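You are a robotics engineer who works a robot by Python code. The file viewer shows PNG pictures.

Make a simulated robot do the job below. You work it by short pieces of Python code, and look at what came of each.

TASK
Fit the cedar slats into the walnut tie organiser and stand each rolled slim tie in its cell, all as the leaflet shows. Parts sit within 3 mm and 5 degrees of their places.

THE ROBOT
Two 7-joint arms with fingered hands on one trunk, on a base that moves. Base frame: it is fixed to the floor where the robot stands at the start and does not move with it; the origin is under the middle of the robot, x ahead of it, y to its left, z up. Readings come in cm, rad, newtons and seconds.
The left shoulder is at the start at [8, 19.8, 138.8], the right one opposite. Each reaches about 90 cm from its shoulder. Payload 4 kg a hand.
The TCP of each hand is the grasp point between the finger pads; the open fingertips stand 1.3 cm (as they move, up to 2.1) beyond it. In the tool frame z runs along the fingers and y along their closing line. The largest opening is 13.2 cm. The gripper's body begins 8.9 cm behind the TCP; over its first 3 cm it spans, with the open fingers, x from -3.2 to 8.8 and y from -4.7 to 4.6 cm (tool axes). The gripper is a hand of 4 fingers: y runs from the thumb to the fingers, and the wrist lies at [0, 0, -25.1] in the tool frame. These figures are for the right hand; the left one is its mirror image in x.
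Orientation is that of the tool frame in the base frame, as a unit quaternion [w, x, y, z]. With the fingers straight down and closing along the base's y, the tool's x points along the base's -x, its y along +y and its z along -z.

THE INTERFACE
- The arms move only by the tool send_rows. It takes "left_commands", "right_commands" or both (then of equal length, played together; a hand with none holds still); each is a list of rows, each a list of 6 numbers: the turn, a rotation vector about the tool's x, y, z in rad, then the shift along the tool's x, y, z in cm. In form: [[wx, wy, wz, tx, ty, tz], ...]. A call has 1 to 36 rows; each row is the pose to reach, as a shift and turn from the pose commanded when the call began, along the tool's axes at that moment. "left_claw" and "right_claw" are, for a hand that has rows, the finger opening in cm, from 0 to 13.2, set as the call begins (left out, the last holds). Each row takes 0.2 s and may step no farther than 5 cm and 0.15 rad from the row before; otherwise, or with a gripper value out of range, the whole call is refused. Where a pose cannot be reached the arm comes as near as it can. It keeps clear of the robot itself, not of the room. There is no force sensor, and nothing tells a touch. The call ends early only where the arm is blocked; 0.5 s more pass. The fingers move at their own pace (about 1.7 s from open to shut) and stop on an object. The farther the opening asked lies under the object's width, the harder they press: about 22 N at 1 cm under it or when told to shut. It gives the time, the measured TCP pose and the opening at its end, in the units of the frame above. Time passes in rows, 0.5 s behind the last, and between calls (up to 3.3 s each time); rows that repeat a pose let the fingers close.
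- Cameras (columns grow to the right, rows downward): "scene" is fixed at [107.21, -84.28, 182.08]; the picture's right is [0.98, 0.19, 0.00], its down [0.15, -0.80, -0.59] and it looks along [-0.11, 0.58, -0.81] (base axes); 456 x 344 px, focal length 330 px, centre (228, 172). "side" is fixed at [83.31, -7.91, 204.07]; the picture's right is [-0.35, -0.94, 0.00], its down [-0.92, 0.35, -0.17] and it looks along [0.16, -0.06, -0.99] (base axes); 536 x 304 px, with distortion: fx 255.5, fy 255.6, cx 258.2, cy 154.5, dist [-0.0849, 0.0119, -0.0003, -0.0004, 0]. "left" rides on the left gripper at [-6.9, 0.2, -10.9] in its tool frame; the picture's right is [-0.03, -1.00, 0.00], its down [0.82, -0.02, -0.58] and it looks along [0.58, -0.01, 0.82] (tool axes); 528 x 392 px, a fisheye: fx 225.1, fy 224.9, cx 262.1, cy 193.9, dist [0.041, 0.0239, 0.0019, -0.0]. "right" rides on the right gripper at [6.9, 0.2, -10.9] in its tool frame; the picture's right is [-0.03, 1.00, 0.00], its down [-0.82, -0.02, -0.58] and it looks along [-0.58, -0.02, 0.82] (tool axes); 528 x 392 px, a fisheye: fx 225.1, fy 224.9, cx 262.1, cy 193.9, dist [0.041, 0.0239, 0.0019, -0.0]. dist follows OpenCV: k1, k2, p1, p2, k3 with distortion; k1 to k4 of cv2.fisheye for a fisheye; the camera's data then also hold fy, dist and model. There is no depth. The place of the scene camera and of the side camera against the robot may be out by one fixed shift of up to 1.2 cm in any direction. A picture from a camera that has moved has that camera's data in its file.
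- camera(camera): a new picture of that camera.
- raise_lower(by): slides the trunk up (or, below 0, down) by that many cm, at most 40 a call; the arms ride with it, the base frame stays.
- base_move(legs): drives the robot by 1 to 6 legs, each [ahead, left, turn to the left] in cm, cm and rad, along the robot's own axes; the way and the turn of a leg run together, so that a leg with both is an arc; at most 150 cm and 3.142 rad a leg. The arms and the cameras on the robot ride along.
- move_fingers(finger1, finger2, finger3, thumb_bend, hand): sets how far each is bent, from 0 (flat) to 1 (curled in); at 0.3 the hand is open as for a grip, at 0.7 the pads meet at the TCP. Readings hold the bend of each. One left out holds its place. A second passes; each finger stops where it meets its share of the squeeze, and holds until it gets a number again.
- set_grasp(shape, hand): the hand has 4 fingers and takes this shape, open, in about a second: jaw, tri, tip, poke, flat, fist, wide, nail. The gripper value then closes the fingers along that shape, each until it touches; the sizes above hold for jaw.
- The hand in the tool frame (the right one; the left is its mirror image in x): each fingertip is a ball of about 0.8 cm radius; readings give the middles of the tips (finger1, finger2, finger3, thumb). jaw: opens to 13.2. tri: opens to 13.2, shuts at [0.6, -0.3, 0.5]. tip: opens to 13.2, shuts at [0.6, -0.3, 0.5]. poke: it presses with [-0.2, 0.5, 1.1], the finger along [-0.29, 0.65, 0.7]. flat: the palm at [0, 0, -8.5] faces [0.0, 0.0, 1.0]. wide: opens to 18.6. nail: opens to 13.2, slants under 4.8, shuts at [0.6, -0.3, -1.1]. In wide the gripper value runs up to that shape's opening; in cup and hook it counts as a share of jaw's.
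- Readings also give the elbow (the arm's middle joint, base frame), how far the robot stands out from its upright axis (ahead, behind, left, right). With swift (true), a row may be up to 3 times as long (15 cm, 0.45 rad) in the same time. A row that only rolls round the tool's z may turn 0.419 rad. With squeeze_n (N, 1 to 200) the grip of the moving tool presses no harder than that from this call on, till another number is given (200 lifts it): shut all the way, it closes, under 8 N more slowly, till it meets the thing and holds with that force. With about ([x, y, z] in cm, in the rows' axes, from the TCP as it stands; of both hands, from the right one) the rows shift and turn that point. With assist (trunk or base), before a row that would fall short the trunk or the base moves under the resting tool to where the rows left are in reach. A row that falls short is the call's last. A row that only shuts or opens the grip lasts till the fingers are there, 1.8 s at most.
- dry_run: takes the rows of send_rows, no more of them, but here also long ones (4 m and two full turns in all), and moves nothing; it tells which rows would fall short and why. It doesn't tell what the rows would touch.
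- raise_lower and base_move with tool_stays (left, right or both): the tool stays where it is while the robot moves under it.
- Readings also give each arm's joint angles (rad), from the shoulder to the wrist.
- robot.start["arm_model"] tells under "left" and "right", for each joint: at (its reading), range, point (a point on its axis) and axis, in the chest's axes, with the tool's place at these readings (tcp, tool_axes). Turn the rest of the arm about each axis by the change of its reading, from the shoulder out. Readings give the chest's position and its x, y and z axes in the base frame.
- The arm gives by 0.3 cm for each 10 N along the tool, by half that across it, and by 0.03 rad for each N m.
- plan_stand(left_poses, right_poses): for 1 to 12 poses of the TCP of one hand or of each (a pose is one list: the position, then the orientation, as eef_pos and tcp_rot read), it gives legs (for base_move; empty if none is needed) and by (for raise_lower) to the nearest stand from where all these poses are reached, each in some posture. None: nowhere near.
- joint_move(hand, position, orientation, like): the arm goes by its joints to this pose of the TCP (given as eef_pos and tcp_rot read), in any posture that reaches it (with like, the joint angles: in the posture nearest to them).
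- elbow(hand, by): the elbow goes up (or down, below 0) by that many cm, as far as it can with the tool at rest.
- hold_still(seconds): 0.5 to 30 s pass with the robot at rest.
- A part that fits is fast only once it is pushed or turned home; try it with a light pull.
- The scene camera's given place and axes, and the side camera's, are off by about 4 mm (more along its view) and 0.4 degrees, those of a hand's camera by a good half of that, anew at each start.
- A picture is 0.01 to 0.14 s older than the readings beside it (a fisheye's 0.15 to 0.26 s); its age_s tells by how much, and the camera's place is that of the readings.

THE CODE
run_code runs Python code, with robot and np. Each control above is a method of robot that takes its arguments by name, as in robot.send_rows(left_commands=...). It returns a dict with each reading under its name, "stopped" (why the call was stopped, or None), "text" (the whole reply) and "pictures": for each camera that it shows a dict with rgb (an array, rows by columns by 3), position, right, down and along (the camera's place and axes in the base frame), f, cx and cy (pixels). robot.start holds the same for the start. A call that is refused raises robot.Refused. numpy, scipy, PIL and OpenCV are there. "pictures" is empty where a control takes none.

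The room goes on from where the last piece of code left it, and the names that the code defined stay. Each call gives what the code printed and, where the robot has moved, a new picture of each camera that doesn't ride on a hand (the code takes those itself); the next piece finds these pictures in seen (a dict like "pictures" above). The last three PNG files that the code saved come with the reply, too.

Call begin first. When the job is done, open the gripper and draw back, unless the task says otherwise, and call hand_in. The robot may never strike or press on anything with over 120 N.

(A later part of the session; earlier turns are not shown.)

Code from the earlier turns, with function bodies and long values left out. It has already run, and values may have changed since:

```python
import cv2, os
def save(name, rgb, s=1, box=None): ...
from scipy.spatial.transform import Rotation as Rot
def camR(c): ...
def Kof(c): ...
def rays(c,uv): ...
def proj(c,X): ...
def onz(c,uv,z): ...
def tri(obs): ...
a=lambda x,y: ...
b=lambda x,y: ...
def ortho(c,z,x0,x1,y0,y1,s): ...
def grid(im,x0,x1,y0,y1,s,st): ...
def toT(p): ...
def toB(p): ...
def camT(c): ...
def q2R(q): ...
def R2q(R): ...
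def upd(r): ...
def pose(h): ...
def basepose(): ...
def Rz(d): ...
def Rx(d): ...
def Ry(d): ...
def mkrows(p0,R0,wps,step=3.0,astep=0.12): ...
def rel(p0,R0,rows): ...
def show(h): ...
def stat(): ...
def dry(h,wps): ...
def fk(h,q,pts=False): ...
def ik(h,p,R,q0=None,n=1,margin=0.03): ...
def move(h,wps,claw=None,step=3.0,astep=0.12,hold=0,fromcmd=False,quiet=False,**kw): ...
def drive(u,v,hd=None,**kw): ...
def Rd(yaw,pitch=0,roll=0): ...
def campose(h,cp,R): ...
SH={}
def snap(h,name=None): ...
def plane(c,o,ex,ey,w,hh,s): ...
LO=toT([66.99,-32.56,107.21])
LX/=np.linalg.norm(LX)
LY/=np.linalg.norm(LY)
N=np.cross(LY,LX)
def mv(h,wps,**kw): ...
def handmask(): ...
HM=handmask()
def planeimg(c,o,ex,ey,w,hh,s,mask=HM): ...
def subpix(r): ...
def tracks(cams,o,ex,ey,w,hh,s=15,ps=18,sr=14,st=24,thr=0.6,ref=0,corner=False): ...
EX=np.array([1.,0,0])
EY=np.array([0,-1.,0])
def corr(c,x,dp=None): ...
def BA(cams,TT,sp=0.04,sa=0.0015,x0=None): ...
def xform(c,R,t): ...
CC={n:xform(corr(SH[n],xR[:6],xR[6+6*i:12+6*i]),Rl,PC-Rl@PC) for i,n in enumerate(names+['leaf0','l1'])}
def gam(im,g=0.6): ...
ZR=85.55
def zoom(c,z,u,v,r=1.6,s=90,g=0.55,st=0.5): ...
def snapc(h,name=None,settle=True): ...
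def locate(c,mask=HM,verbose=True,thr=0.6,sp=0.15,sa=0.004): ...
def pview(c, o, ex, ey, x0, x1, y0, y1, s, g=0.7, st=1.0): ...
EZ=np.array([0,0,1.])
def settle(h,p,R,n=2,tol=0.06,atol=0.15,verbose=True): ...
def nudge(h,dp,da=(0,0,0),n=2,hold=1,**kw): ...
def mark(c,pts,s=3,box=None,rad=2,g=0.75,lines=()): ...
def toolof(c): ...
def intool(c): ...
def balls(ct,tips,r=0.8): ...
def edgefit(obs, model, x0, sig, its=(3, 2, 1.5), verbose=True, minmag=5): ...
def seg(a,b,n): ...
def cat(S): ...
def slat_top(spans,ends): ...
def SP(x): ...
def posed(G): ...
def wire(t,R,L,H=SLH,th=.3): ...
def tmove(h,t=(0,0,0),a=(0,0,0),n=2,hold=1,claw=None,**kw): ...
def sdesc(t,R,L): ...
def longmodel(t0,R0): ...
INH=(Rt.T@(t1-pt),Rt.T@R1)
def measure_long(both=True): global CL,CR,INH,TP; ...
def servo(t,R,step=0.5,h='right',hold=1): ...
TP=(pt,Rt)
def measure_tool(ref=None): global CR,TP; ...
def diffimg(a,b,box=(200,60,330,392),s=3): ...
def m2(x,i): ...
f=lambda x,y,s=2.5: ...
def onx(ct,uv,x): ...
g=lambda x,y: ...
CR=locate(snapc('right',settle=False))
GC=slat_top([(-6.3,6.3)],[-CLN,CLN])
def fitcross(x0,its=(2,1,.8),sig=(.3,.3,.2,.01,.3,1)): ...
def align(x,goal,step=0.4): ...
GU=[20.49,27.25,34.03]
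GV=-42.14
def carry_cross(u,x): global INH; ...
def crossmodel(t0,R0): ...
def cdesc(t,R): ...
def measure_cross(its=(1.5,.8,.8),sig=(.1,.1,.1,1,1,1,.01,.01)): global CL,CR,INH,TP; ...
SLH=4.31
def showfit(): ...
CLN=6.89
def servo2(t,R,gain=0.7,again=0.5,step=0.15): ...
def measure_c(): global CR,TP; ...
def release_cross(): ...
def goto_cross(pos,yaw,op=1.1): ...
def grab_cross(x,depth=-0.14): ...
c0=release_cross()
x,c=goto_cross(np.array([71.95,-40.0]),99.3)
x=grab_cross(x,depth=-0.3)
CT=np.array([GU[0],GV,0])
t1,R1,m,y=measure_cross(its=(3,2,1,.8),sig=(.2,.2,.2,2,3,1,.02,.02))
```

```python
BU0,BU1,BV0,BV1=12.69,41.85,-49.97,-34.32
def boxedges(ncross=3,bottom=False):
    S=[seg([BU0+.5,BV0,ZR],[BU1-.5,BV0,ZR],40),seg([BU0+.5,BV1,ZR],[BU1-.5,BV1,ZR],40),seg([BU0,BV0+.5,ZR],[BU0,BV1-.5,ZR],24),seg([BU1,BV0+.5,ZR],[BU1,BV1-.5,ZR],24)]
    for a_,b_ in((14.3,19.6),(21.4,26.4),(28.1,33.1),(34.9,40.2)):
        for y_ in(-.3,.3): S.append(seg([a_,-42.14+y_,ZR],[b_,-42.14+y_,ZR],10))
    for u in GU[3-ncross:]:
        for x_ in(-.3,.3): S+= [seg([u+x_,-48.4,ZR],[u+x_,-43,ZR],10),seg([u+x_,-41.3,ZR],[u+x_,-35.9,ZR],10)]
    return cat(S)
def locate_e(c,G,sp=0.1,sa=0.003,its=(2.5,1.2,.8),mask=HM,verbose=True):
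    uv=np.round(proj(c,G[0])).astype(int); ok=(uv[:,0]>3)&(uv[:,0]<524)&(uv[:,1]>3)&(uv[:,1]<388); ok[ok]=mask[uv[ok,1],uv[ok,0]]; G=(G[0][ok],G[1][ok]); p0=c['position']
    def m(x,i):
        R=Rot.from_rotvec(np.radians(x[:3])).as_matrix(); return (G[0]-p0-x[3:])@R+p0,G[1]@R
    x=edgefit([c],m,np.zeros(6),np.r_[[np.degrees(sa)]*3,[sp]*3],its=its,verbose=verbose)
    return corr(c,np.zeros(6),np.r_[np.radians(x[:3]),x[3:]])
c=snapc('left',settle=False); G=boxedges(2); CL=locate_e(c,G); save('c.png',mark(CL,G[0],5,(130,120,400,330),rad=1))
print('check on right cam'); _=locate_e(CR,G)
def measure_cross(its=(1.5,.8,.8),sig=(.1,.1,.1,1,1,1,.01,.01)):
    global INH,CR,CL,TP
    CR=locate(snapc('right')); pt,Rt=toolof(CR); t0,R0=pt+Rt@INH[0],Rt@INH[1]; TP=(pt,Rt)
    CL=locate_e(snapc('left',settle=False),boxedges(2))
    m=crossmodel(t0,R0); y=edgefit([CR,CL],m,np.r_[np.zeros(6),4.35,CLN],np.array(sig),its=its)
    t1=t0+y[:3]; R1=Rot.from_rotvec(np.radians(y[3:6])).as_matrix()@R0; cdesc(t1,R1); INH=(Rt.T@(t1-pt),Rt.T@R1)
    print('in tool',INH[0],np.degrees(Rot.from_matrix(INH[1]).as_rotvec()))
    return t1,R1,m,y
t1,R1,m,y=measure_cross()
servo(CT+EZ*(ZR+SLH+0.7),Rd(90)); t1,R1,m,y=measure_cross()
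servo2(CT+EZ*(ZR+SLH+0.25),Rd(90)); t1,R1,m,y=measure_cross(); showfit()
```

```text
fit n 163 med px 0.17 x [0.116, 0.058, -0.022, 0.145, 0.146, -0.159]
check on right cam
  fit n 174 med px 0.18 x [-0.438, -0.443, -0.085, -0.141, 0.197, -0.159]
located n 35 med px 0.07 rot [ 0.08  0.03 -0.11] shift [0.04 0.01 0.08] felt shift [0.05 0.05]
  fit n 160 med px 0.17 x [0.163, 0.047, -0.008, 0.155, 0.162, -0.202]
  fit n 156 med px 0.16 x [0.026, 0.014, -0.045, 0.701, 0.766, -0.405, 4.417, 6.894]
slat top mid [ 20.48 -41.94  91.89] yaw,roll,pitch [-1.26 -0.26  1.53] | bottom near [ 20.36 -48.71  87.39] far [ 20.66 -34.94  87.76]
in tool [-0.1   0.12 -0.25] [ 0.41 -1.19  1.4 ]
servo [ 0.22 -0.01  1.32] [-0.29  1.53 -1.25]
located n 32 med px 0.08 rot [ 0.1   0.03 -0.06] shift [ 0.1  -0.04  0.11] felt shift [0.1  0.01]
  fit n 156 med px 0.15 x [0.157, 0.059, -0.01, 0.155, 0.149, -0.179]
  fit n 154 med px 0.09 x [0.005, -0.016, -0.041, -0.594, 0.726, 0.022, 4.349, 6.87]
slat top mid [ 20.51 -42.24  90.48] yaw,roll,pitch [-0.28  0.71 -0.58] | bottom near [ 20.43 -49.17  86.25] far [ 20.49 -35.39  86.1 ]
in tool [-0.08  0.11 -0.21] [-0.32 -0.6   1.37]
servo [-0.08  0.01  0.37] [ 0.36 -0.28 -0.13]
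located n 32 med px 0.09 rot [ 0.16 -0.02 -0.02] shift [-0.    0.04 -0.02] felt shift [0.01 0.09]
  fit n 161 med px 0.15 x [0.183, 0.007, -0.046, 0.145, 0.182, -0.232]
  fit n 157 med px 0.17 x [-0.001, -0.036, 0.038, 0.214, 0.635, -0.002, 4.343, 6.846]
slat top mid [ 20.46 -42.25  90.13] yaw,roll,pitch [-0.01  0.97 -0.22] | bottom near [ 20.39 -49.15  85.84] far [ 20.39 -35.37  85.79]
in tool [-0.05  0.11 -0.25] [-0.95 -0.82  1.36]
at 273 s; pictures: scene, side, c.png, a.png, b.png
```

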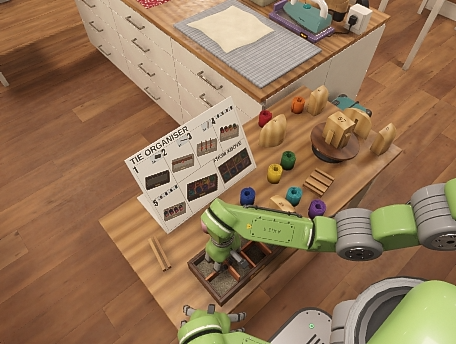

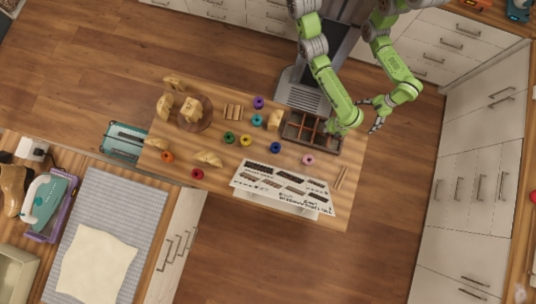

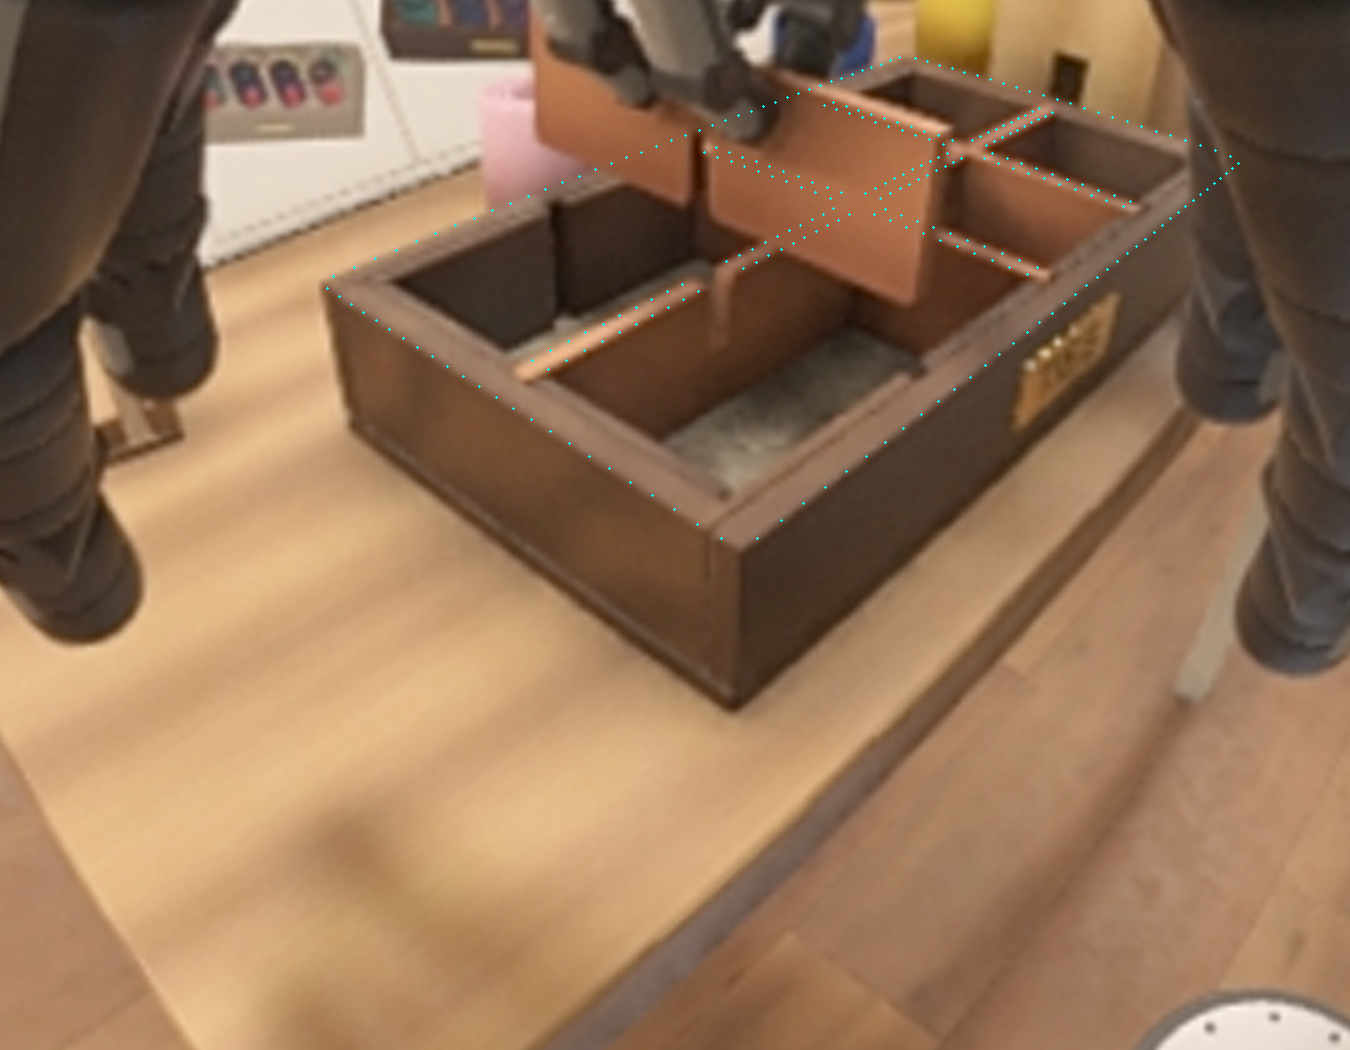

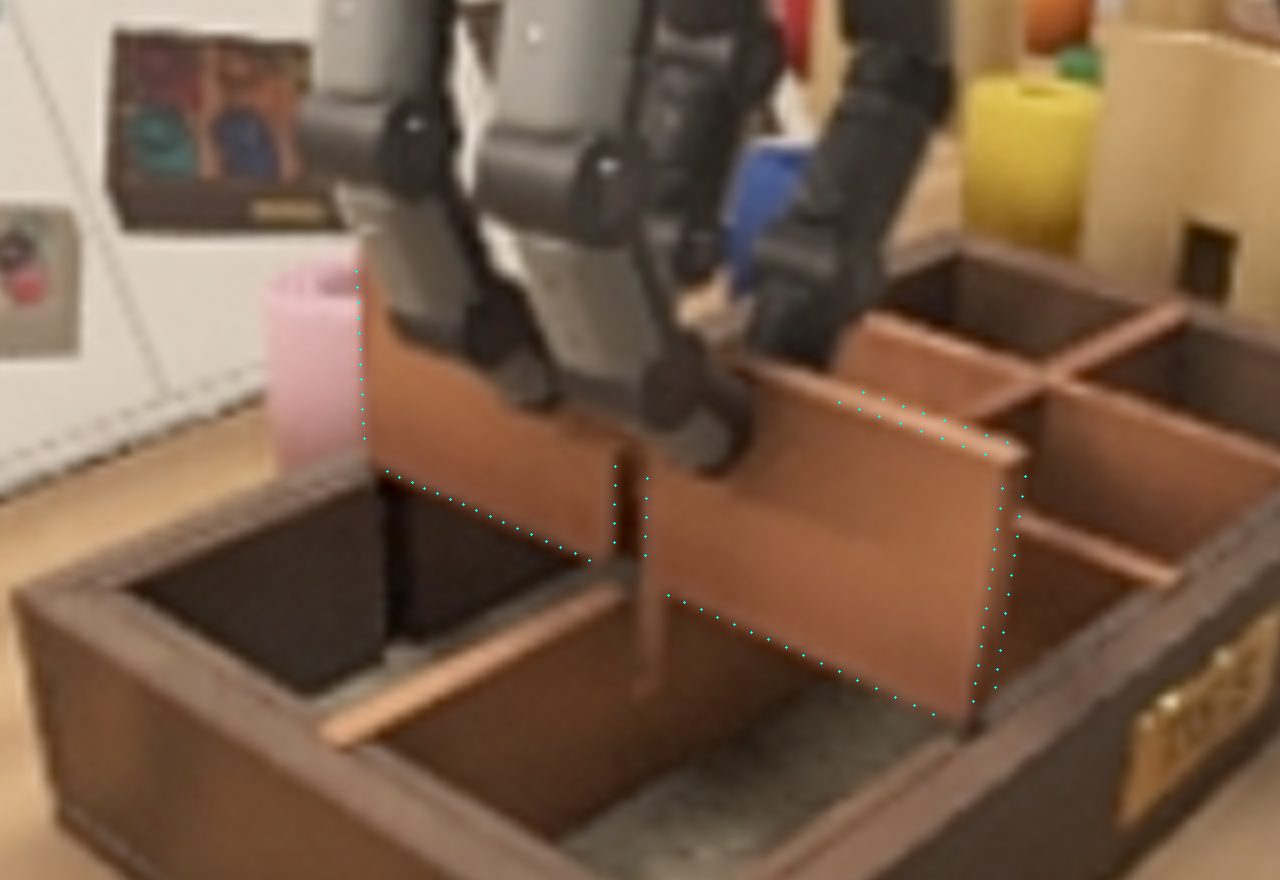

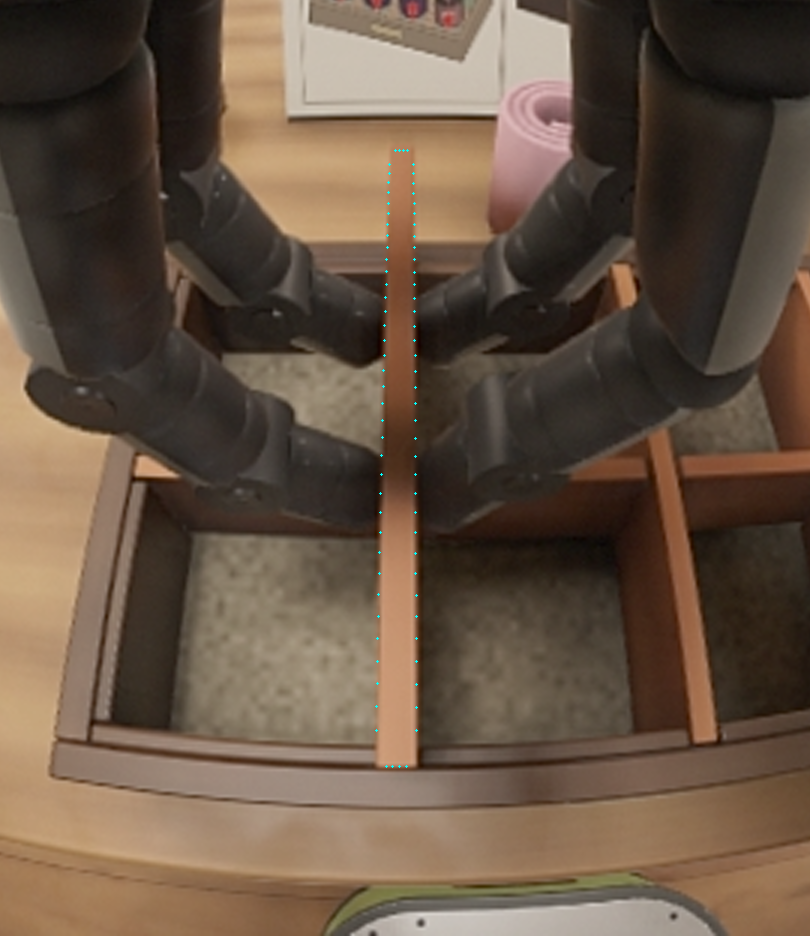

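```python
INH=(np.array([-0.08,0.12,-0.26]),Rot.from_rotvec(np.radians([0.3,-0.6,1.36])).as_matrix())
t1,R1=measure_c()
servo2(CT+EZ*(ZR+SLH+0.1),Rd(90)); t1,R1=measure_c()
servo2(CT+EZ*(ZR+SLH-0.6),Rd(90)); t1,R1=measure_c()
CL=locate_e(snapc('left',settle=False),boxedges(2)); m=crossmodel(t1,R1); y=np.r_[np.zeros(6),4.36,CLN]; showfit()
```

```text
located n 32 med px 0.10 rot [ 0.16  0.01 -0.04] shift [ 0.    0.03 -0.01] felt shift [0.   0.08]
slat top mid [ 20.46 -42.22  90.14] yaw,roll,pitch [-0.02 -0.26 -0.43] | bottom near [ 20.48 -49.14  85.88] far [ 20.48 -35.36  85.77]
  fit n 82 med px 0.12 x [-0.067, 0.123, -0.015, 0.3, -3.649, 1.255]
servo [-0.06 -0.02  0.18] [-0.13 -0.22 -0.01]
located n 32 med px 0.09 rot [ 0.07 -0.03  0.06] shift [ 0.08 -0.12  0.04] felt shift [ 0.09 -0.08]
slat top mid [ 20.51 -42.09  89.92] yaw,roll,pitch [-0.   -0.22 -0.56] | bottom near [ 20.53 -49.02  85.67] far [ 20.53 -35.24  85.54]
  fit n 82 med px 0.12 x [-0.058, 0.133, 0.02, 0.3, -3.801, 1.179]
servo [0.02 0.02 0.66] [-0.1  -0.28 -0.  ]
located n 35 med px 0.11 rot [ 0.07 -0.02 -0.  ] shift [ 0.06  0.06 -0.06] felt shift [0.06 0.07]
slat top mid [ 20.52 -42.18  89.26] yaw,roll,pitch [ 0.03 -0.3   0.14] | bottom near [ 20.55 -49.06  84.93] far [ 20.54 -35.28  84.96]
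  fit n 81 med px 0.11 x [-0.053, 0.13, 0.005, 0.3, -3.662, 1.319]
  fit n 185 med px 0.14 x [0.093, 0.072, -0.049, 0.128, 0.178, -0.156]
at 277 s; pictures: scene, side, a.png, b.png
```

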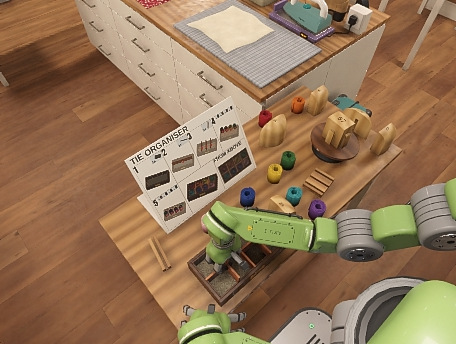

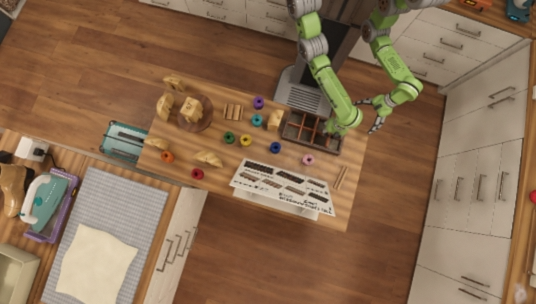

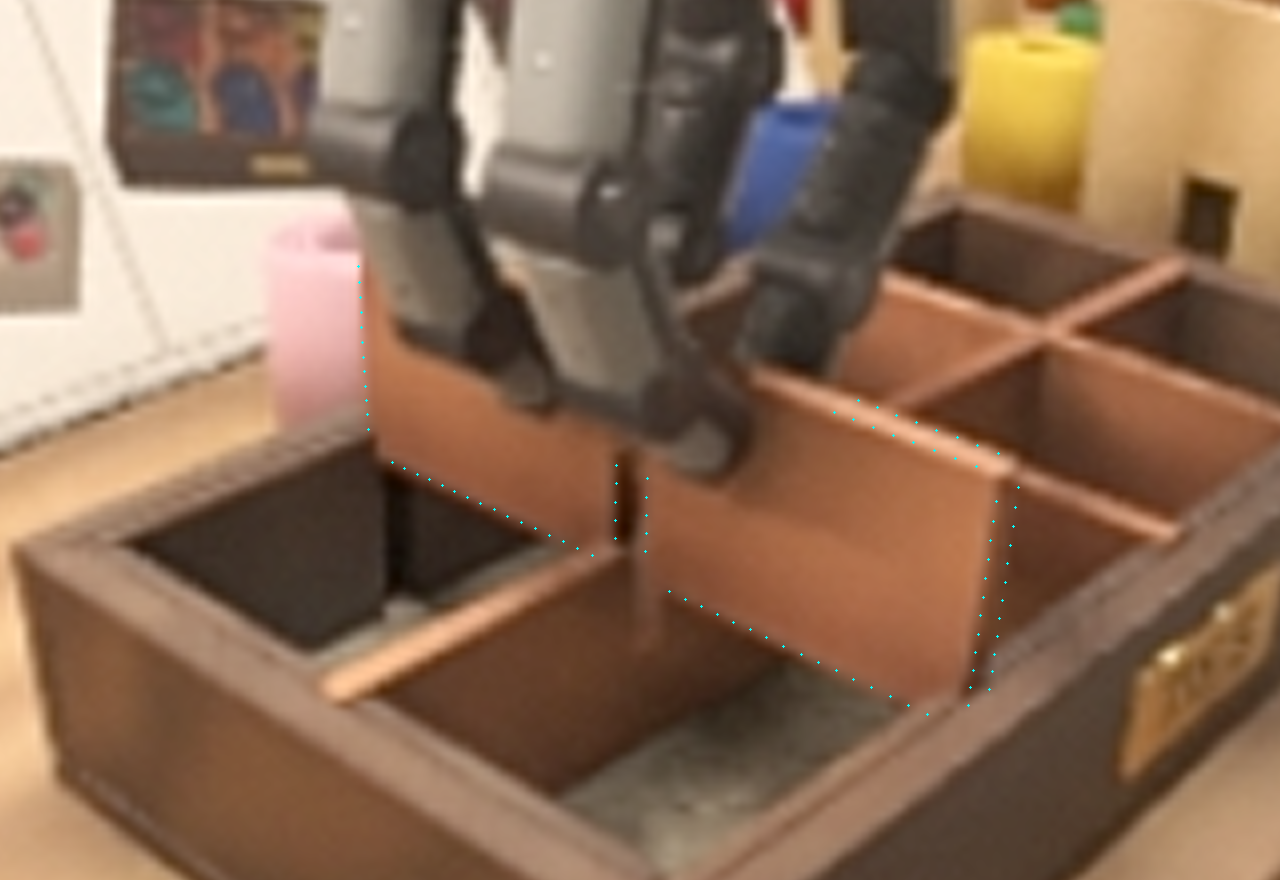

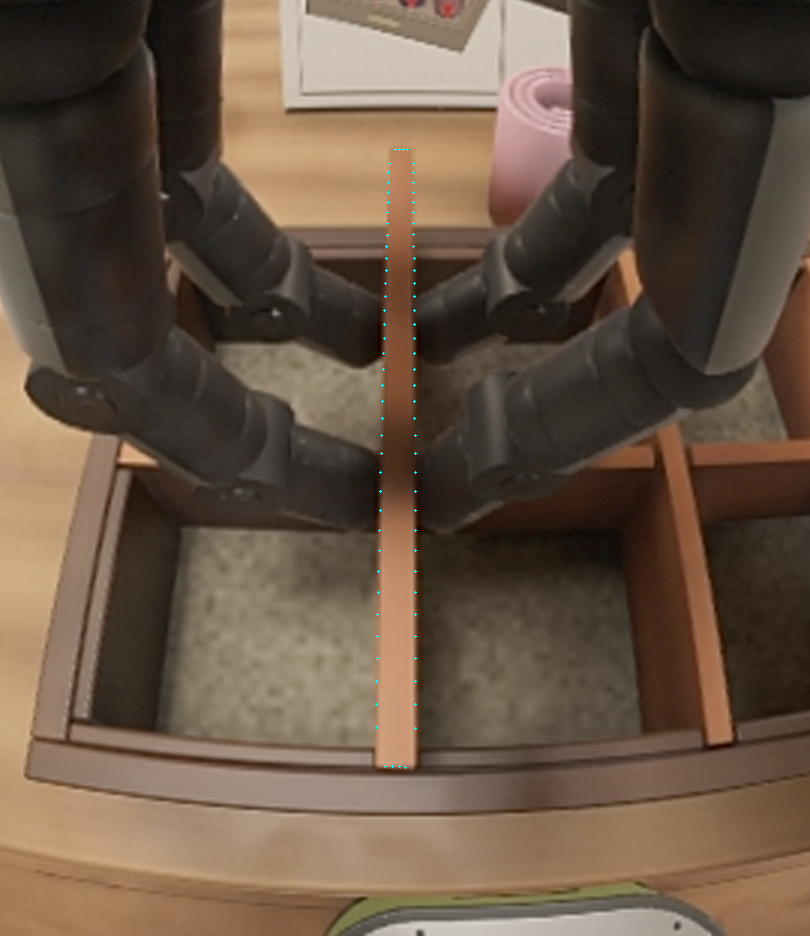

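```python
for z in (88.2,87.2,86.3,85.6):
    servo2(CT+EZ*z,Rd(90),step=0.2); t1,R1=measure_c()
CL=locate_e(snapc('left',settle=False),boxedges(2)); m=crossmodel(t1,R1); showfit()
```

```text
servo [-0.04  0.02  1.06] [-0.15  0.06  0.02]
located n 32 med px 0.13 rot [ 0.15  0.09 -0.02] shift [ 0.01 -0.05  0.07] felt shift [-0.01  0.01]
slat top mid [ 20.51 -42.19  88.18] yaw,roll,pitch [-0.01  0.04 -0.23] | bottom near [ 20.51 -49.09  83.9 ] far [ 20.51 -35.32  83.85]
  fit n 79 med px 0.13 x [-0.056, 0.134, -0.03, 0.3, -3.459, 1.363]
servo [-0.05  0.01  0.98] [ 0.02 -0.11 -0.  ]
located n 30 med px 0.14 rot [-0.02 -0.1  -0.01] shift [ 0.03 -0.06  0.07] felt shift [ 0.07 -0.06]
slat top mid [ 20.46 -42.09  87.13] yaw,roll,pitch [ 0.02 -0.09 -0.36] | bottom near [ 20.47 -49.01  82.86] far [ 20.47 -35.23  82.78]
  fit n 82 med px 0.12 x [-0.064, 0.149, -0.173, 0.3, -1.575, 1.287]
servo [ 0.02 -0.02  0.83] [-0.04 -0.18  0.01]
located n 26 med px 0.12 rot [ 0.11 -0.03 -0.05] shift [-0.04 -0.02  0.11] felt shift [-0.02  0.04]
slat top mid [ 20.47 -42.15  86.34] yaw,roll,pitch [ 0.01  0.17 -0.01] | bottom near [ 20.45 -49.04  82.03] far [ 20.45 -35.26  82.03]
  fit n 81 med px 0.11 x [-0.068, 0.149, -0.151, 0.3, -1.602, 1.287]
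servo [-0.02 -0.02  0.74] [ 0.08 -0.    0.01]
located n 26 med px 0.11 rot [ 0.23 -0.1  -0.04] shift [-0.08  0.   -0.04] felt shift [-0.05  0.06]
slat top mid [ 20.48 -42.13  85.71] yaw,roll,pitch [-0.02 -0.34  0.34] | bottom near [ 20.5  -49.    81.36] far [ 20.5  -35.22  81.44]
  fit n 81 med px 0.12 x [-0.058, 0.146, -0.201, 0.3, -2.058, 1.295]
  fit n 186 med px 0.11 x [0.121, 0.053, -0.035, 0.141, 0.162, -0.167]
at 284 s; pictures: scene, side, a.png, b.png
```

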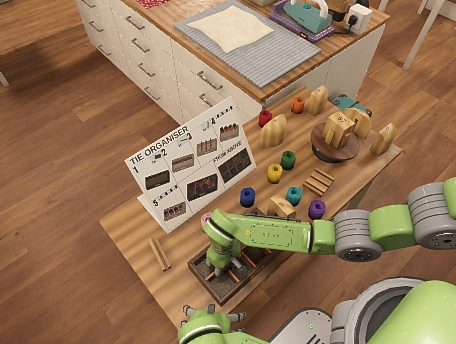

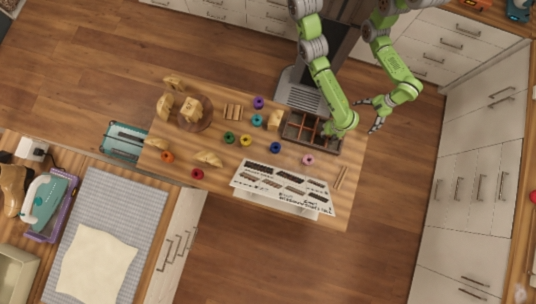

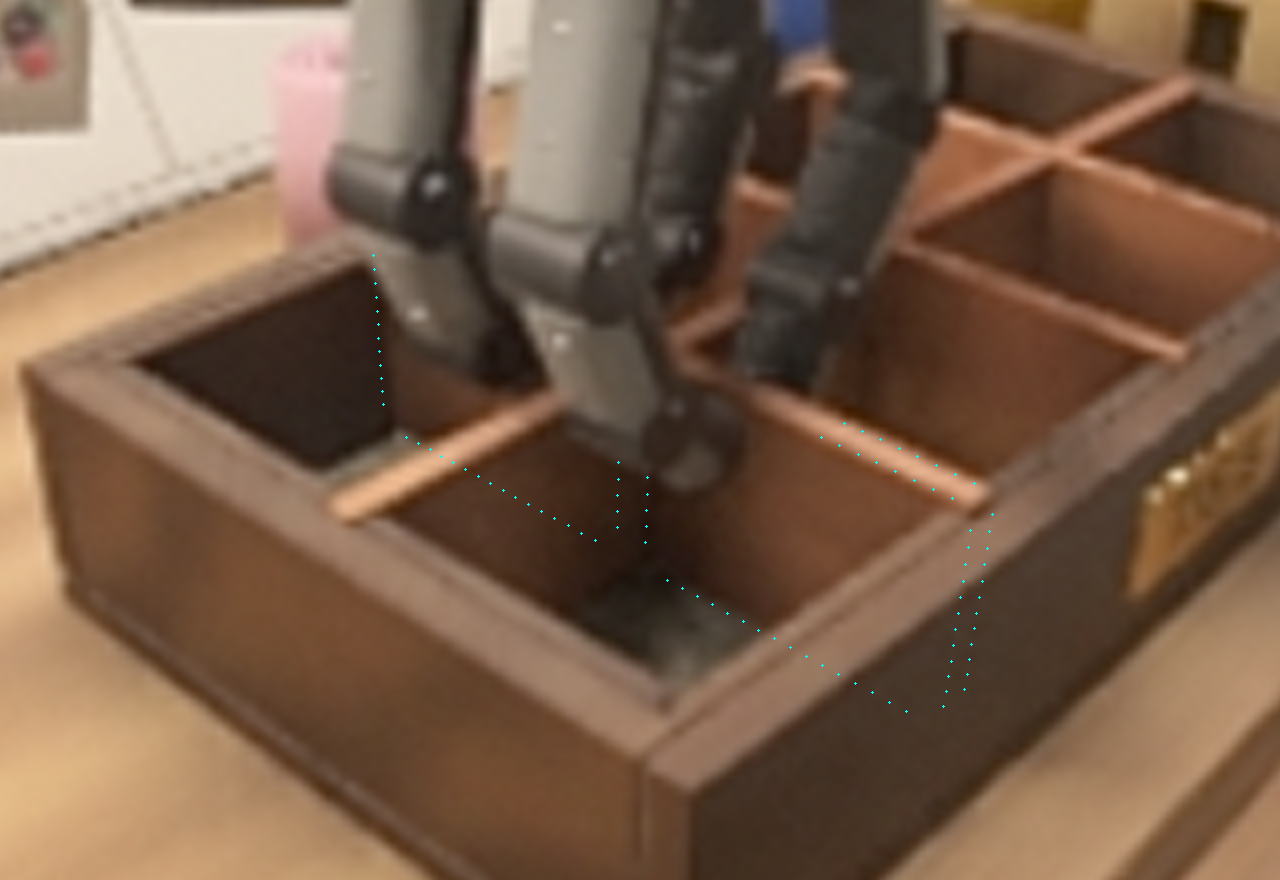

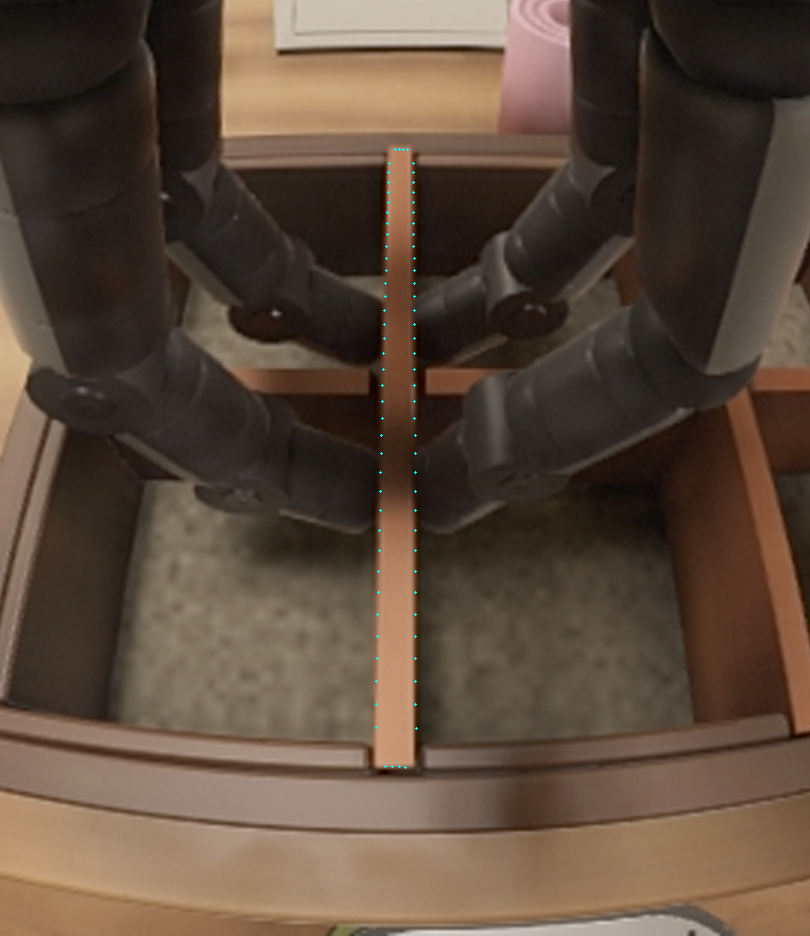

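```python
tmove('right',(0,0,0.08),n=1); c0=release_cross()
mv('left',[(np.array([2,-52,99]),Rd(190,-5)),(np.array([-6,-44,99]),Rd(170))])
vs=[('k1',[21,-42,93],Rd(90,-10)),('k2',[27,-40,94],Rd(90,-12)),('k3',[33,-42,95],Rd(90,-10)),('k4',[27,-42,95],Rd(0,-10))]
for nm,p,R in vs:
    mv('right',(np.array(p,float),R),claw=13.2,hold=3); CC[nm]=locate(snapc('right',nm))
mv('right',(np.array([30,-40,100]),Rd(90)))
tgt=LO+LX*33+LY*22.5
w=campose('right',tgt+N*17,Rd(90,30)); print(w[0],(w[0]-LO)@N); dry('right',[(np.array([45,-32,101]),Rd(90,20)),w])
save('a.png',mark(CC['k2'],[],2.5))
```

```text
located n 37 med px 0.10 rot [ 0.19  0.09 -0.  ] shift [ 0.09  0.01 -0.02] felt shift [0.05 0.07]
  fit n 82 med px 0.12 x [-0.064, 0.2, 3.618, 0.191, -1.512, 1.323]
slat top mid [ 20.45 -42.16  85.53] yaw,roll,pitch [0.04 0.02 1.34] | bottom near [ 20.46 -48.95  81.06] far [ 20.45 -35.18  81.38]
left at [ -5.91 -44.25  98.77] err [ 0.09 -0.25 -0.23] aerr [-0.04  0.16  0.52] open 13.16
right at [ 20.97 -42.21  93.1 ] err [-0.03 -0.21  0.1 ] aerr [-0.38  0.21 -0.06] open 13.12
located n 52 med px 0.07 rot [ 0.11  0.06 -0.06] shift [ 0.15 -0.07  0.08] felt shift [ 0.13 -0.01]
right at [ 27.19 -39.81  93.84] err [ 0.19  0.19 -0.16] aerr [ 0.2   0.09 -0.09] open 13.12
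located n 75 med px 0.08 rot [0.15 0.04 0.03] shift [ 0.07 -0.16  0.03] felt shift [ 0.05 -0.09]
right at [ 32.86 -41.97  94.96] err [-0.14  0.03 -0.04] aerr [-0.41 -0.04 -0.  ] open 13.12
located n 62 med px 0.07 rot [ 0.29  0.09 -0.03] shift [ 0.01 -0.11 -0.13] felt shift [-0.02  0.01]
right at [ 26.94 -42.    95.26] err [-0.06 -0.    0.26] aerr [0.31 0.21 0.24] open 13.12
located n 82 med px 0.08 rot [0.05 0.04 0.01] shift [ 0.1  -0.13  0.02] felt shift [ 0.09 -0.11]
right at [ 29.87 -39.98  99.81] err [-0.13  0.02 -0.19] aerr [-0.07 -0.15 -0.  ] open 13.12
[ 48.05 -19.41  90.25] 4.1161914431650555
every row is in reach
right fingertips at the last pose, as now bent (base frame): [[95.3, -21.1, 89.0], [92.8, -19.2, 90.8], [101.9, -7.6, 90.8], [104.4, -9.5, 89.0]]
at 305 s; pictures: scene, side, a.png
```

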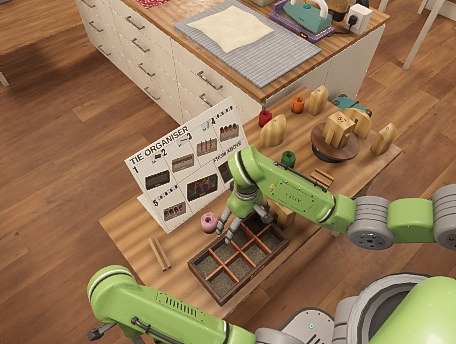

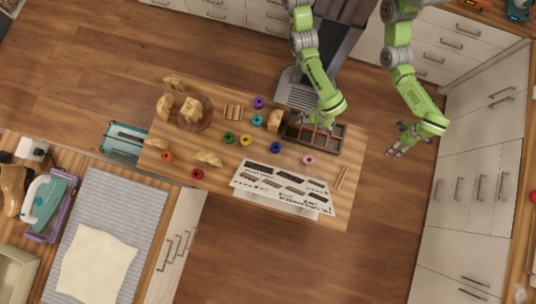

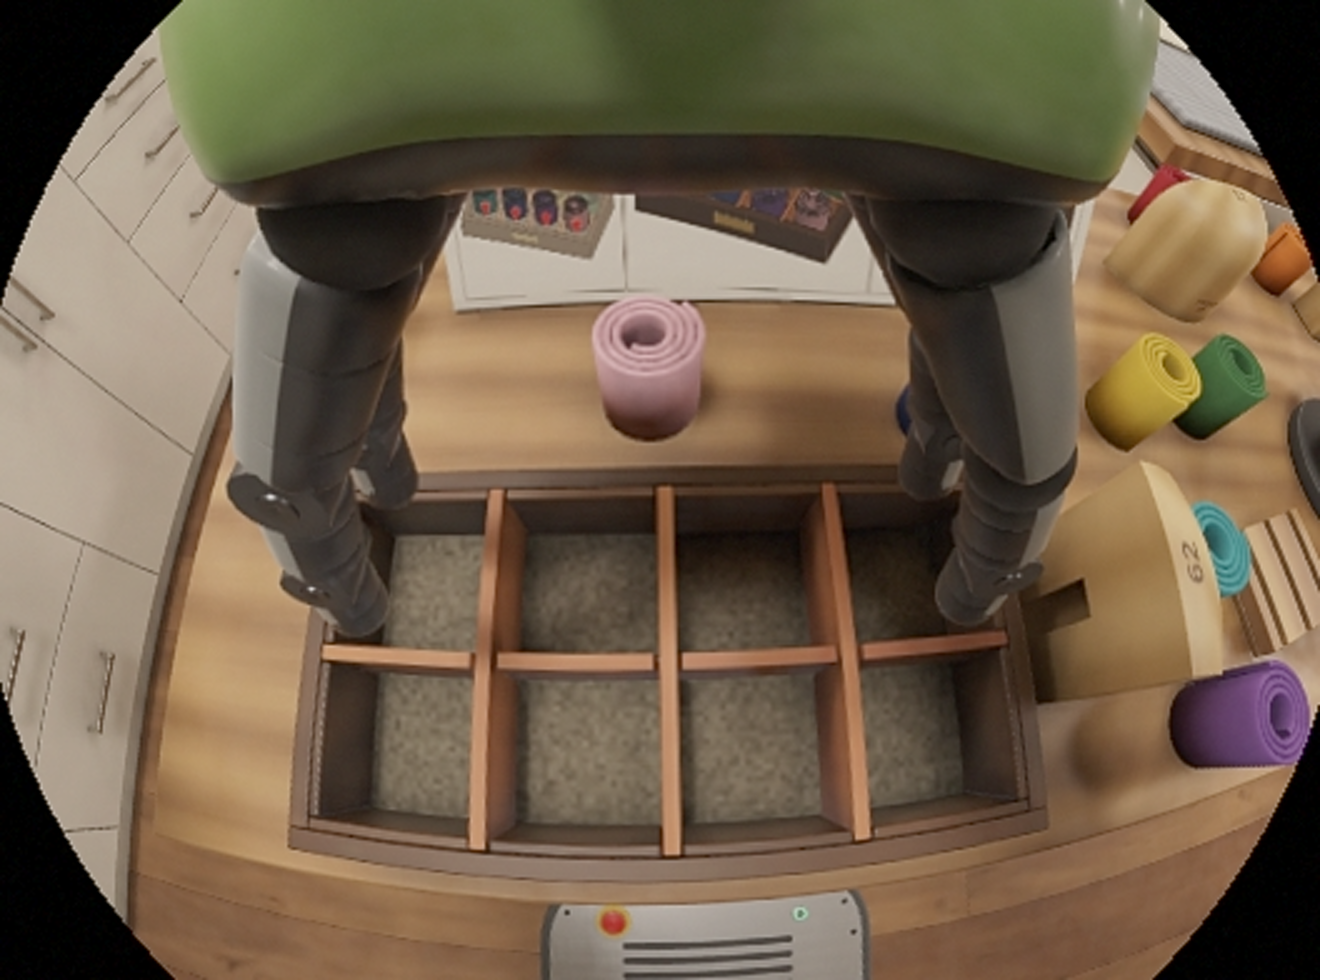

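```python
w=campose('right',tgt+N*18+EZ*1.5,Rd(90,28)); print(w[0],(w[0]-LO)@N)
mv('right',[(np.array([45,-32,101]),Rd(90,20)),w],step=2)
c=snapc('right','top'); save('a.png',gam(plane(c,LO+LX*25+LY*17.5,LX,LY,16,10.5,90),.6))
mv('right',[(np.array([48,-30,101]),Rd(90,15))])
```

```text
[ 48.06 -20.49  91.86] 5.858508477150016
right at [ 48.22 -20.45  91.83] err [ 0.16  0.04 -0.03] aerr [ 0.14 -0.03 -0.07] open 13.12
right at [ 47.91 -29.93 101.22] err [-0.09  0.07  0.22] aerr [ 0.08 -0.06 -0.09] open 13.12
at 311 s; pictures: scene, side, a.png
```

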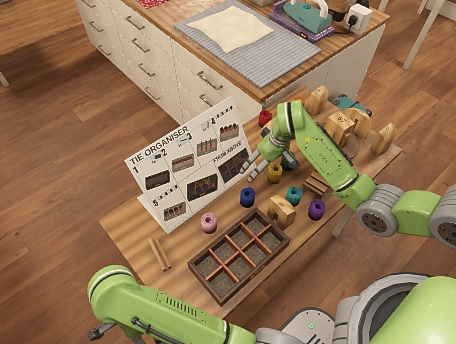

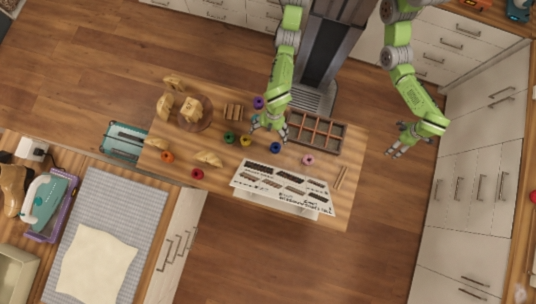

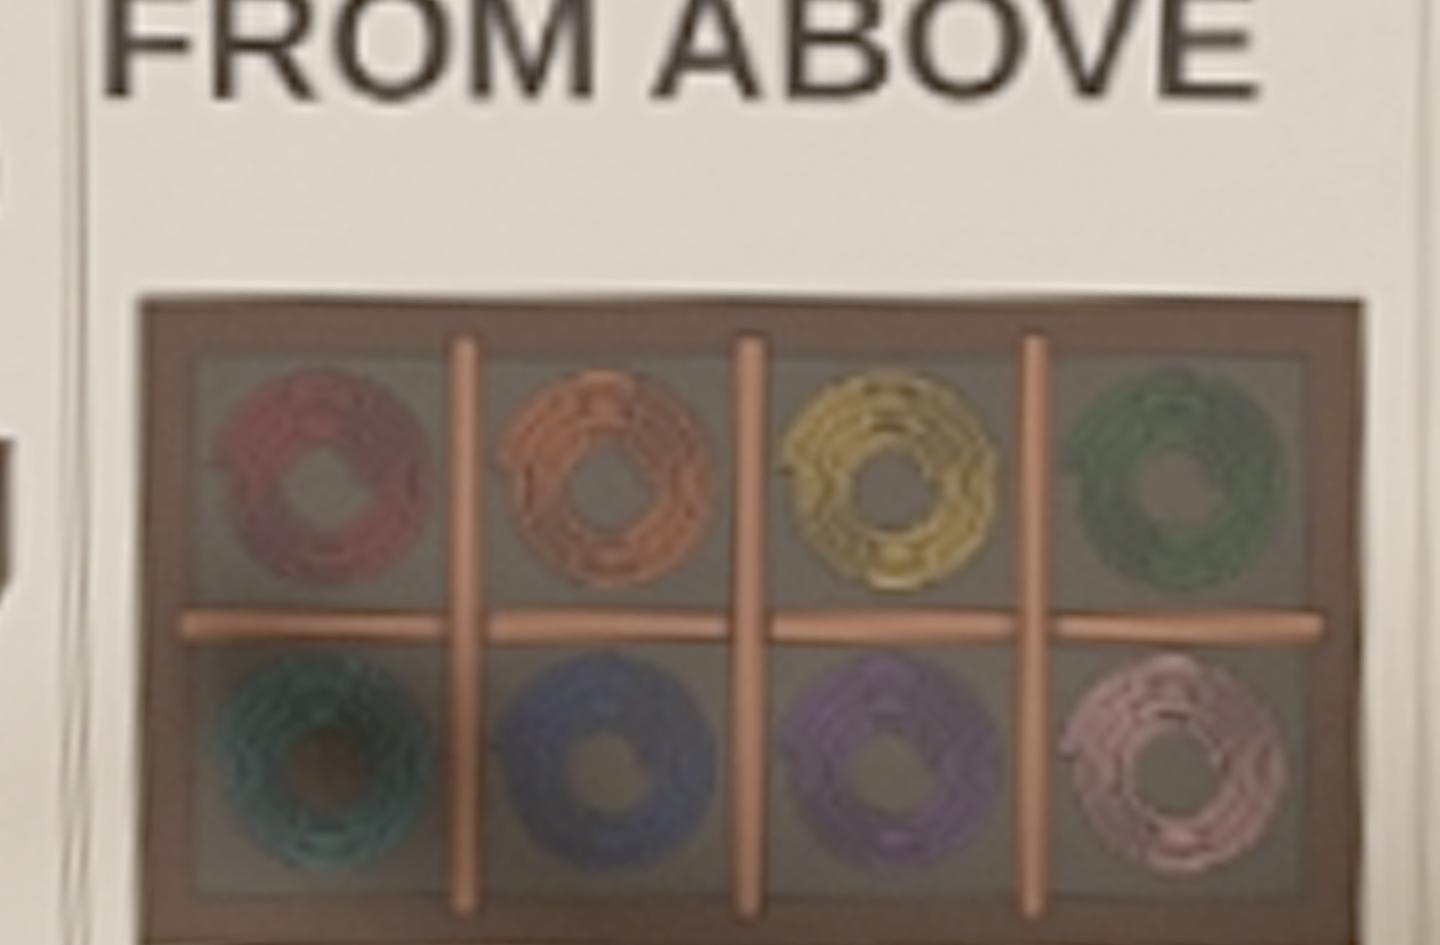

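```python
c1,c2,c3=SH['c1'],SH['c2'],SH['c3']
print('purple tail',tri([(c1,f(500,717)),(c2,f(769,797)),(c3,f(880,636))]))
print('teal hole',tri([(c1,f(475,567)),(c2,f(627,755)),(c3,f(733,690))]))
for z in np.arange(85.8,87.0,0.1):
    I=[planeimg(k,[53.3,-36.3,z],EX,EY,6,6,20)[0] for k in(c1,c2,c3)]; Y,X=np.mgrid[:120,:120]; rr=np.hypot(X-58,Y-60)/20; mk=(rr<2.2)&(rr>1)
    print(round(z,1),[round(np.corrcoef(I[i][mk],I[j][mk])[0,1],2) for i,j in((0,1),(0,2),(1,2))],end='; ')
save('a.png',np.hstack([pview(k,[56.2,-39.3,86.3],EX,[0,1,0],-3.2,3.2,-3.2,3.2,80) for k in(c1,c2,c3)]))
```

```text
purple tail (array([ 57.28, -45.18,  85.64]), [0.3340522153964284, 0.5489183792601684, 0.4251334683994787])
teal hole (array([ 55.75, -39.01,  85.83]), [0.06308395097197368, 0.16296641079194207, 0.18028585639912503])
85.8 [np.float64(0.6), np.float64(0.64), np.float64(0.64)]; 85.9 [np.float64(0.73), np.float64(0.64), np.float64(0.57)]; 86.0 [np.float64(0.82), np.float64(0.54), np.float64(0.5)]; 86.1 [np.float64(0.84), np.float64(0.38), np.float64(0.43)]; 86.2 [np.float64(0.78), np.float64(0.21), np.float64(0.36)]; 86.3 [np.float64(0.65), np.float64(0.1), np.float64(0.3)]; 86.4 [np.float64(0.46), np.float64(0.07), np.float64(0.25)]; 86.5 [np.float64(0.27), np.float64(0.07), np.float64(0.21)]; 86.6 [np.float64(0.12), np.float64(0.05), np.float64(0.18)]; 86.7 [np.float64(0.04), np.float64(0.0), np.float64(0.16)]; 86.8 [np.float64(0.03), np.float64(-0.06), np.float64(0.14)]; 86.9 [np.float64(0.07), np.float64(-0.09), np.float64(0.13)]; 87.0 [np.float64(0.12), np.float64(-0.07), np.float64(0.13)];
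at 311 s; pictures: a.png
```

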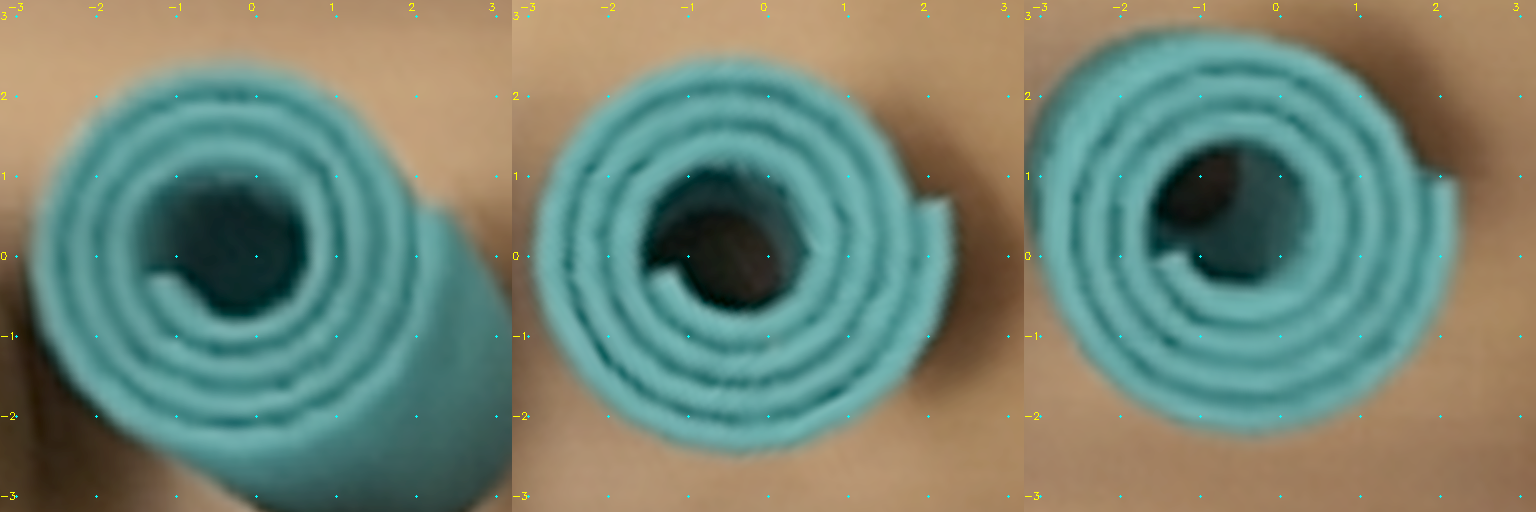

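```python
mv('right',[(np.array([60,-36,101]),Rd(40)),(np.array([62.7,-39,100]),Rd(0)),(np.array([62.7,-39,89.5]),Rd(0))],claw=7)
ta=snapc('right','ta')
mv('right',[(np.array([58.5,-39,89.5]),Rd(0))],fromcmd=True); tb=snapc('right','tb')
mv('right',[(np.array([66,-39,89.5]),Rd(0))],fromcmd=True); tc=snapc('right','tc')
for z in np.arange(85.5,86.4,0.1):
    I=[planeimg(k,[52.8,-36.1,z],EX,EY,6,6,20,np.ones((392,528)))[0] for k in(ta,tb,tc)]; Y,X=np.mgrid[:120,:120]; rr=np.hypot(X-60,Y-60)/20; mk=(rr<2.2)&(rr>1.2)
    print(round(z,1),[float(round(np.corrcoef(I[i][mk],I[j][mk])[0,1],2)) for i,j in((0,1),(0,2),(1,2))],end='; ')
save('a.png',np.hstack([pview(k,[55.8,-39.1,85.95],EX,[0,1,0],-3.2,3.2,-3.2,3.2,80) for k in(ta,tb,tc)])); save('b.png',mark(tb,[],2.5))
```

```text
right at [ 62.86 -39.14  89.54] err [ 0.16 -0.14  0.04] aerr [-0.31  0.15 -0.25] open 6.98
right at [ 58.4  -39.21  89.6 ] err [-0.1  -0.21  0.1 ] aerr [-0.05 -0.1  -0.09] open 6.98
right at [ 66.18 -39.28  89.41] err [ 0.18 -0.28 -0.09] aerr [-0.26  0.25 -0.09] open 6.98
85.5 [0.23, 0.23, -0.04]; 85.6 [0.36, 0.26, -0.01]; 85.7 [0.5, 0.27, 0.04]; 85.8 [0.63, 0.28, 0.09]; 85.9 [0.73, 0.26, 0.12]; 86.0 [0.78, 0.24, 0.13]; 86.1 [0.77, 0.21, 0.1]; 86.2 [0.71, 0.18, 0.05]; 86.3 [0.61, 0.14, -0.0]; 86.4 [0.48, 0.11, -0.04];
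at 319 s; pictures: scene, side, a.png, b.png
```

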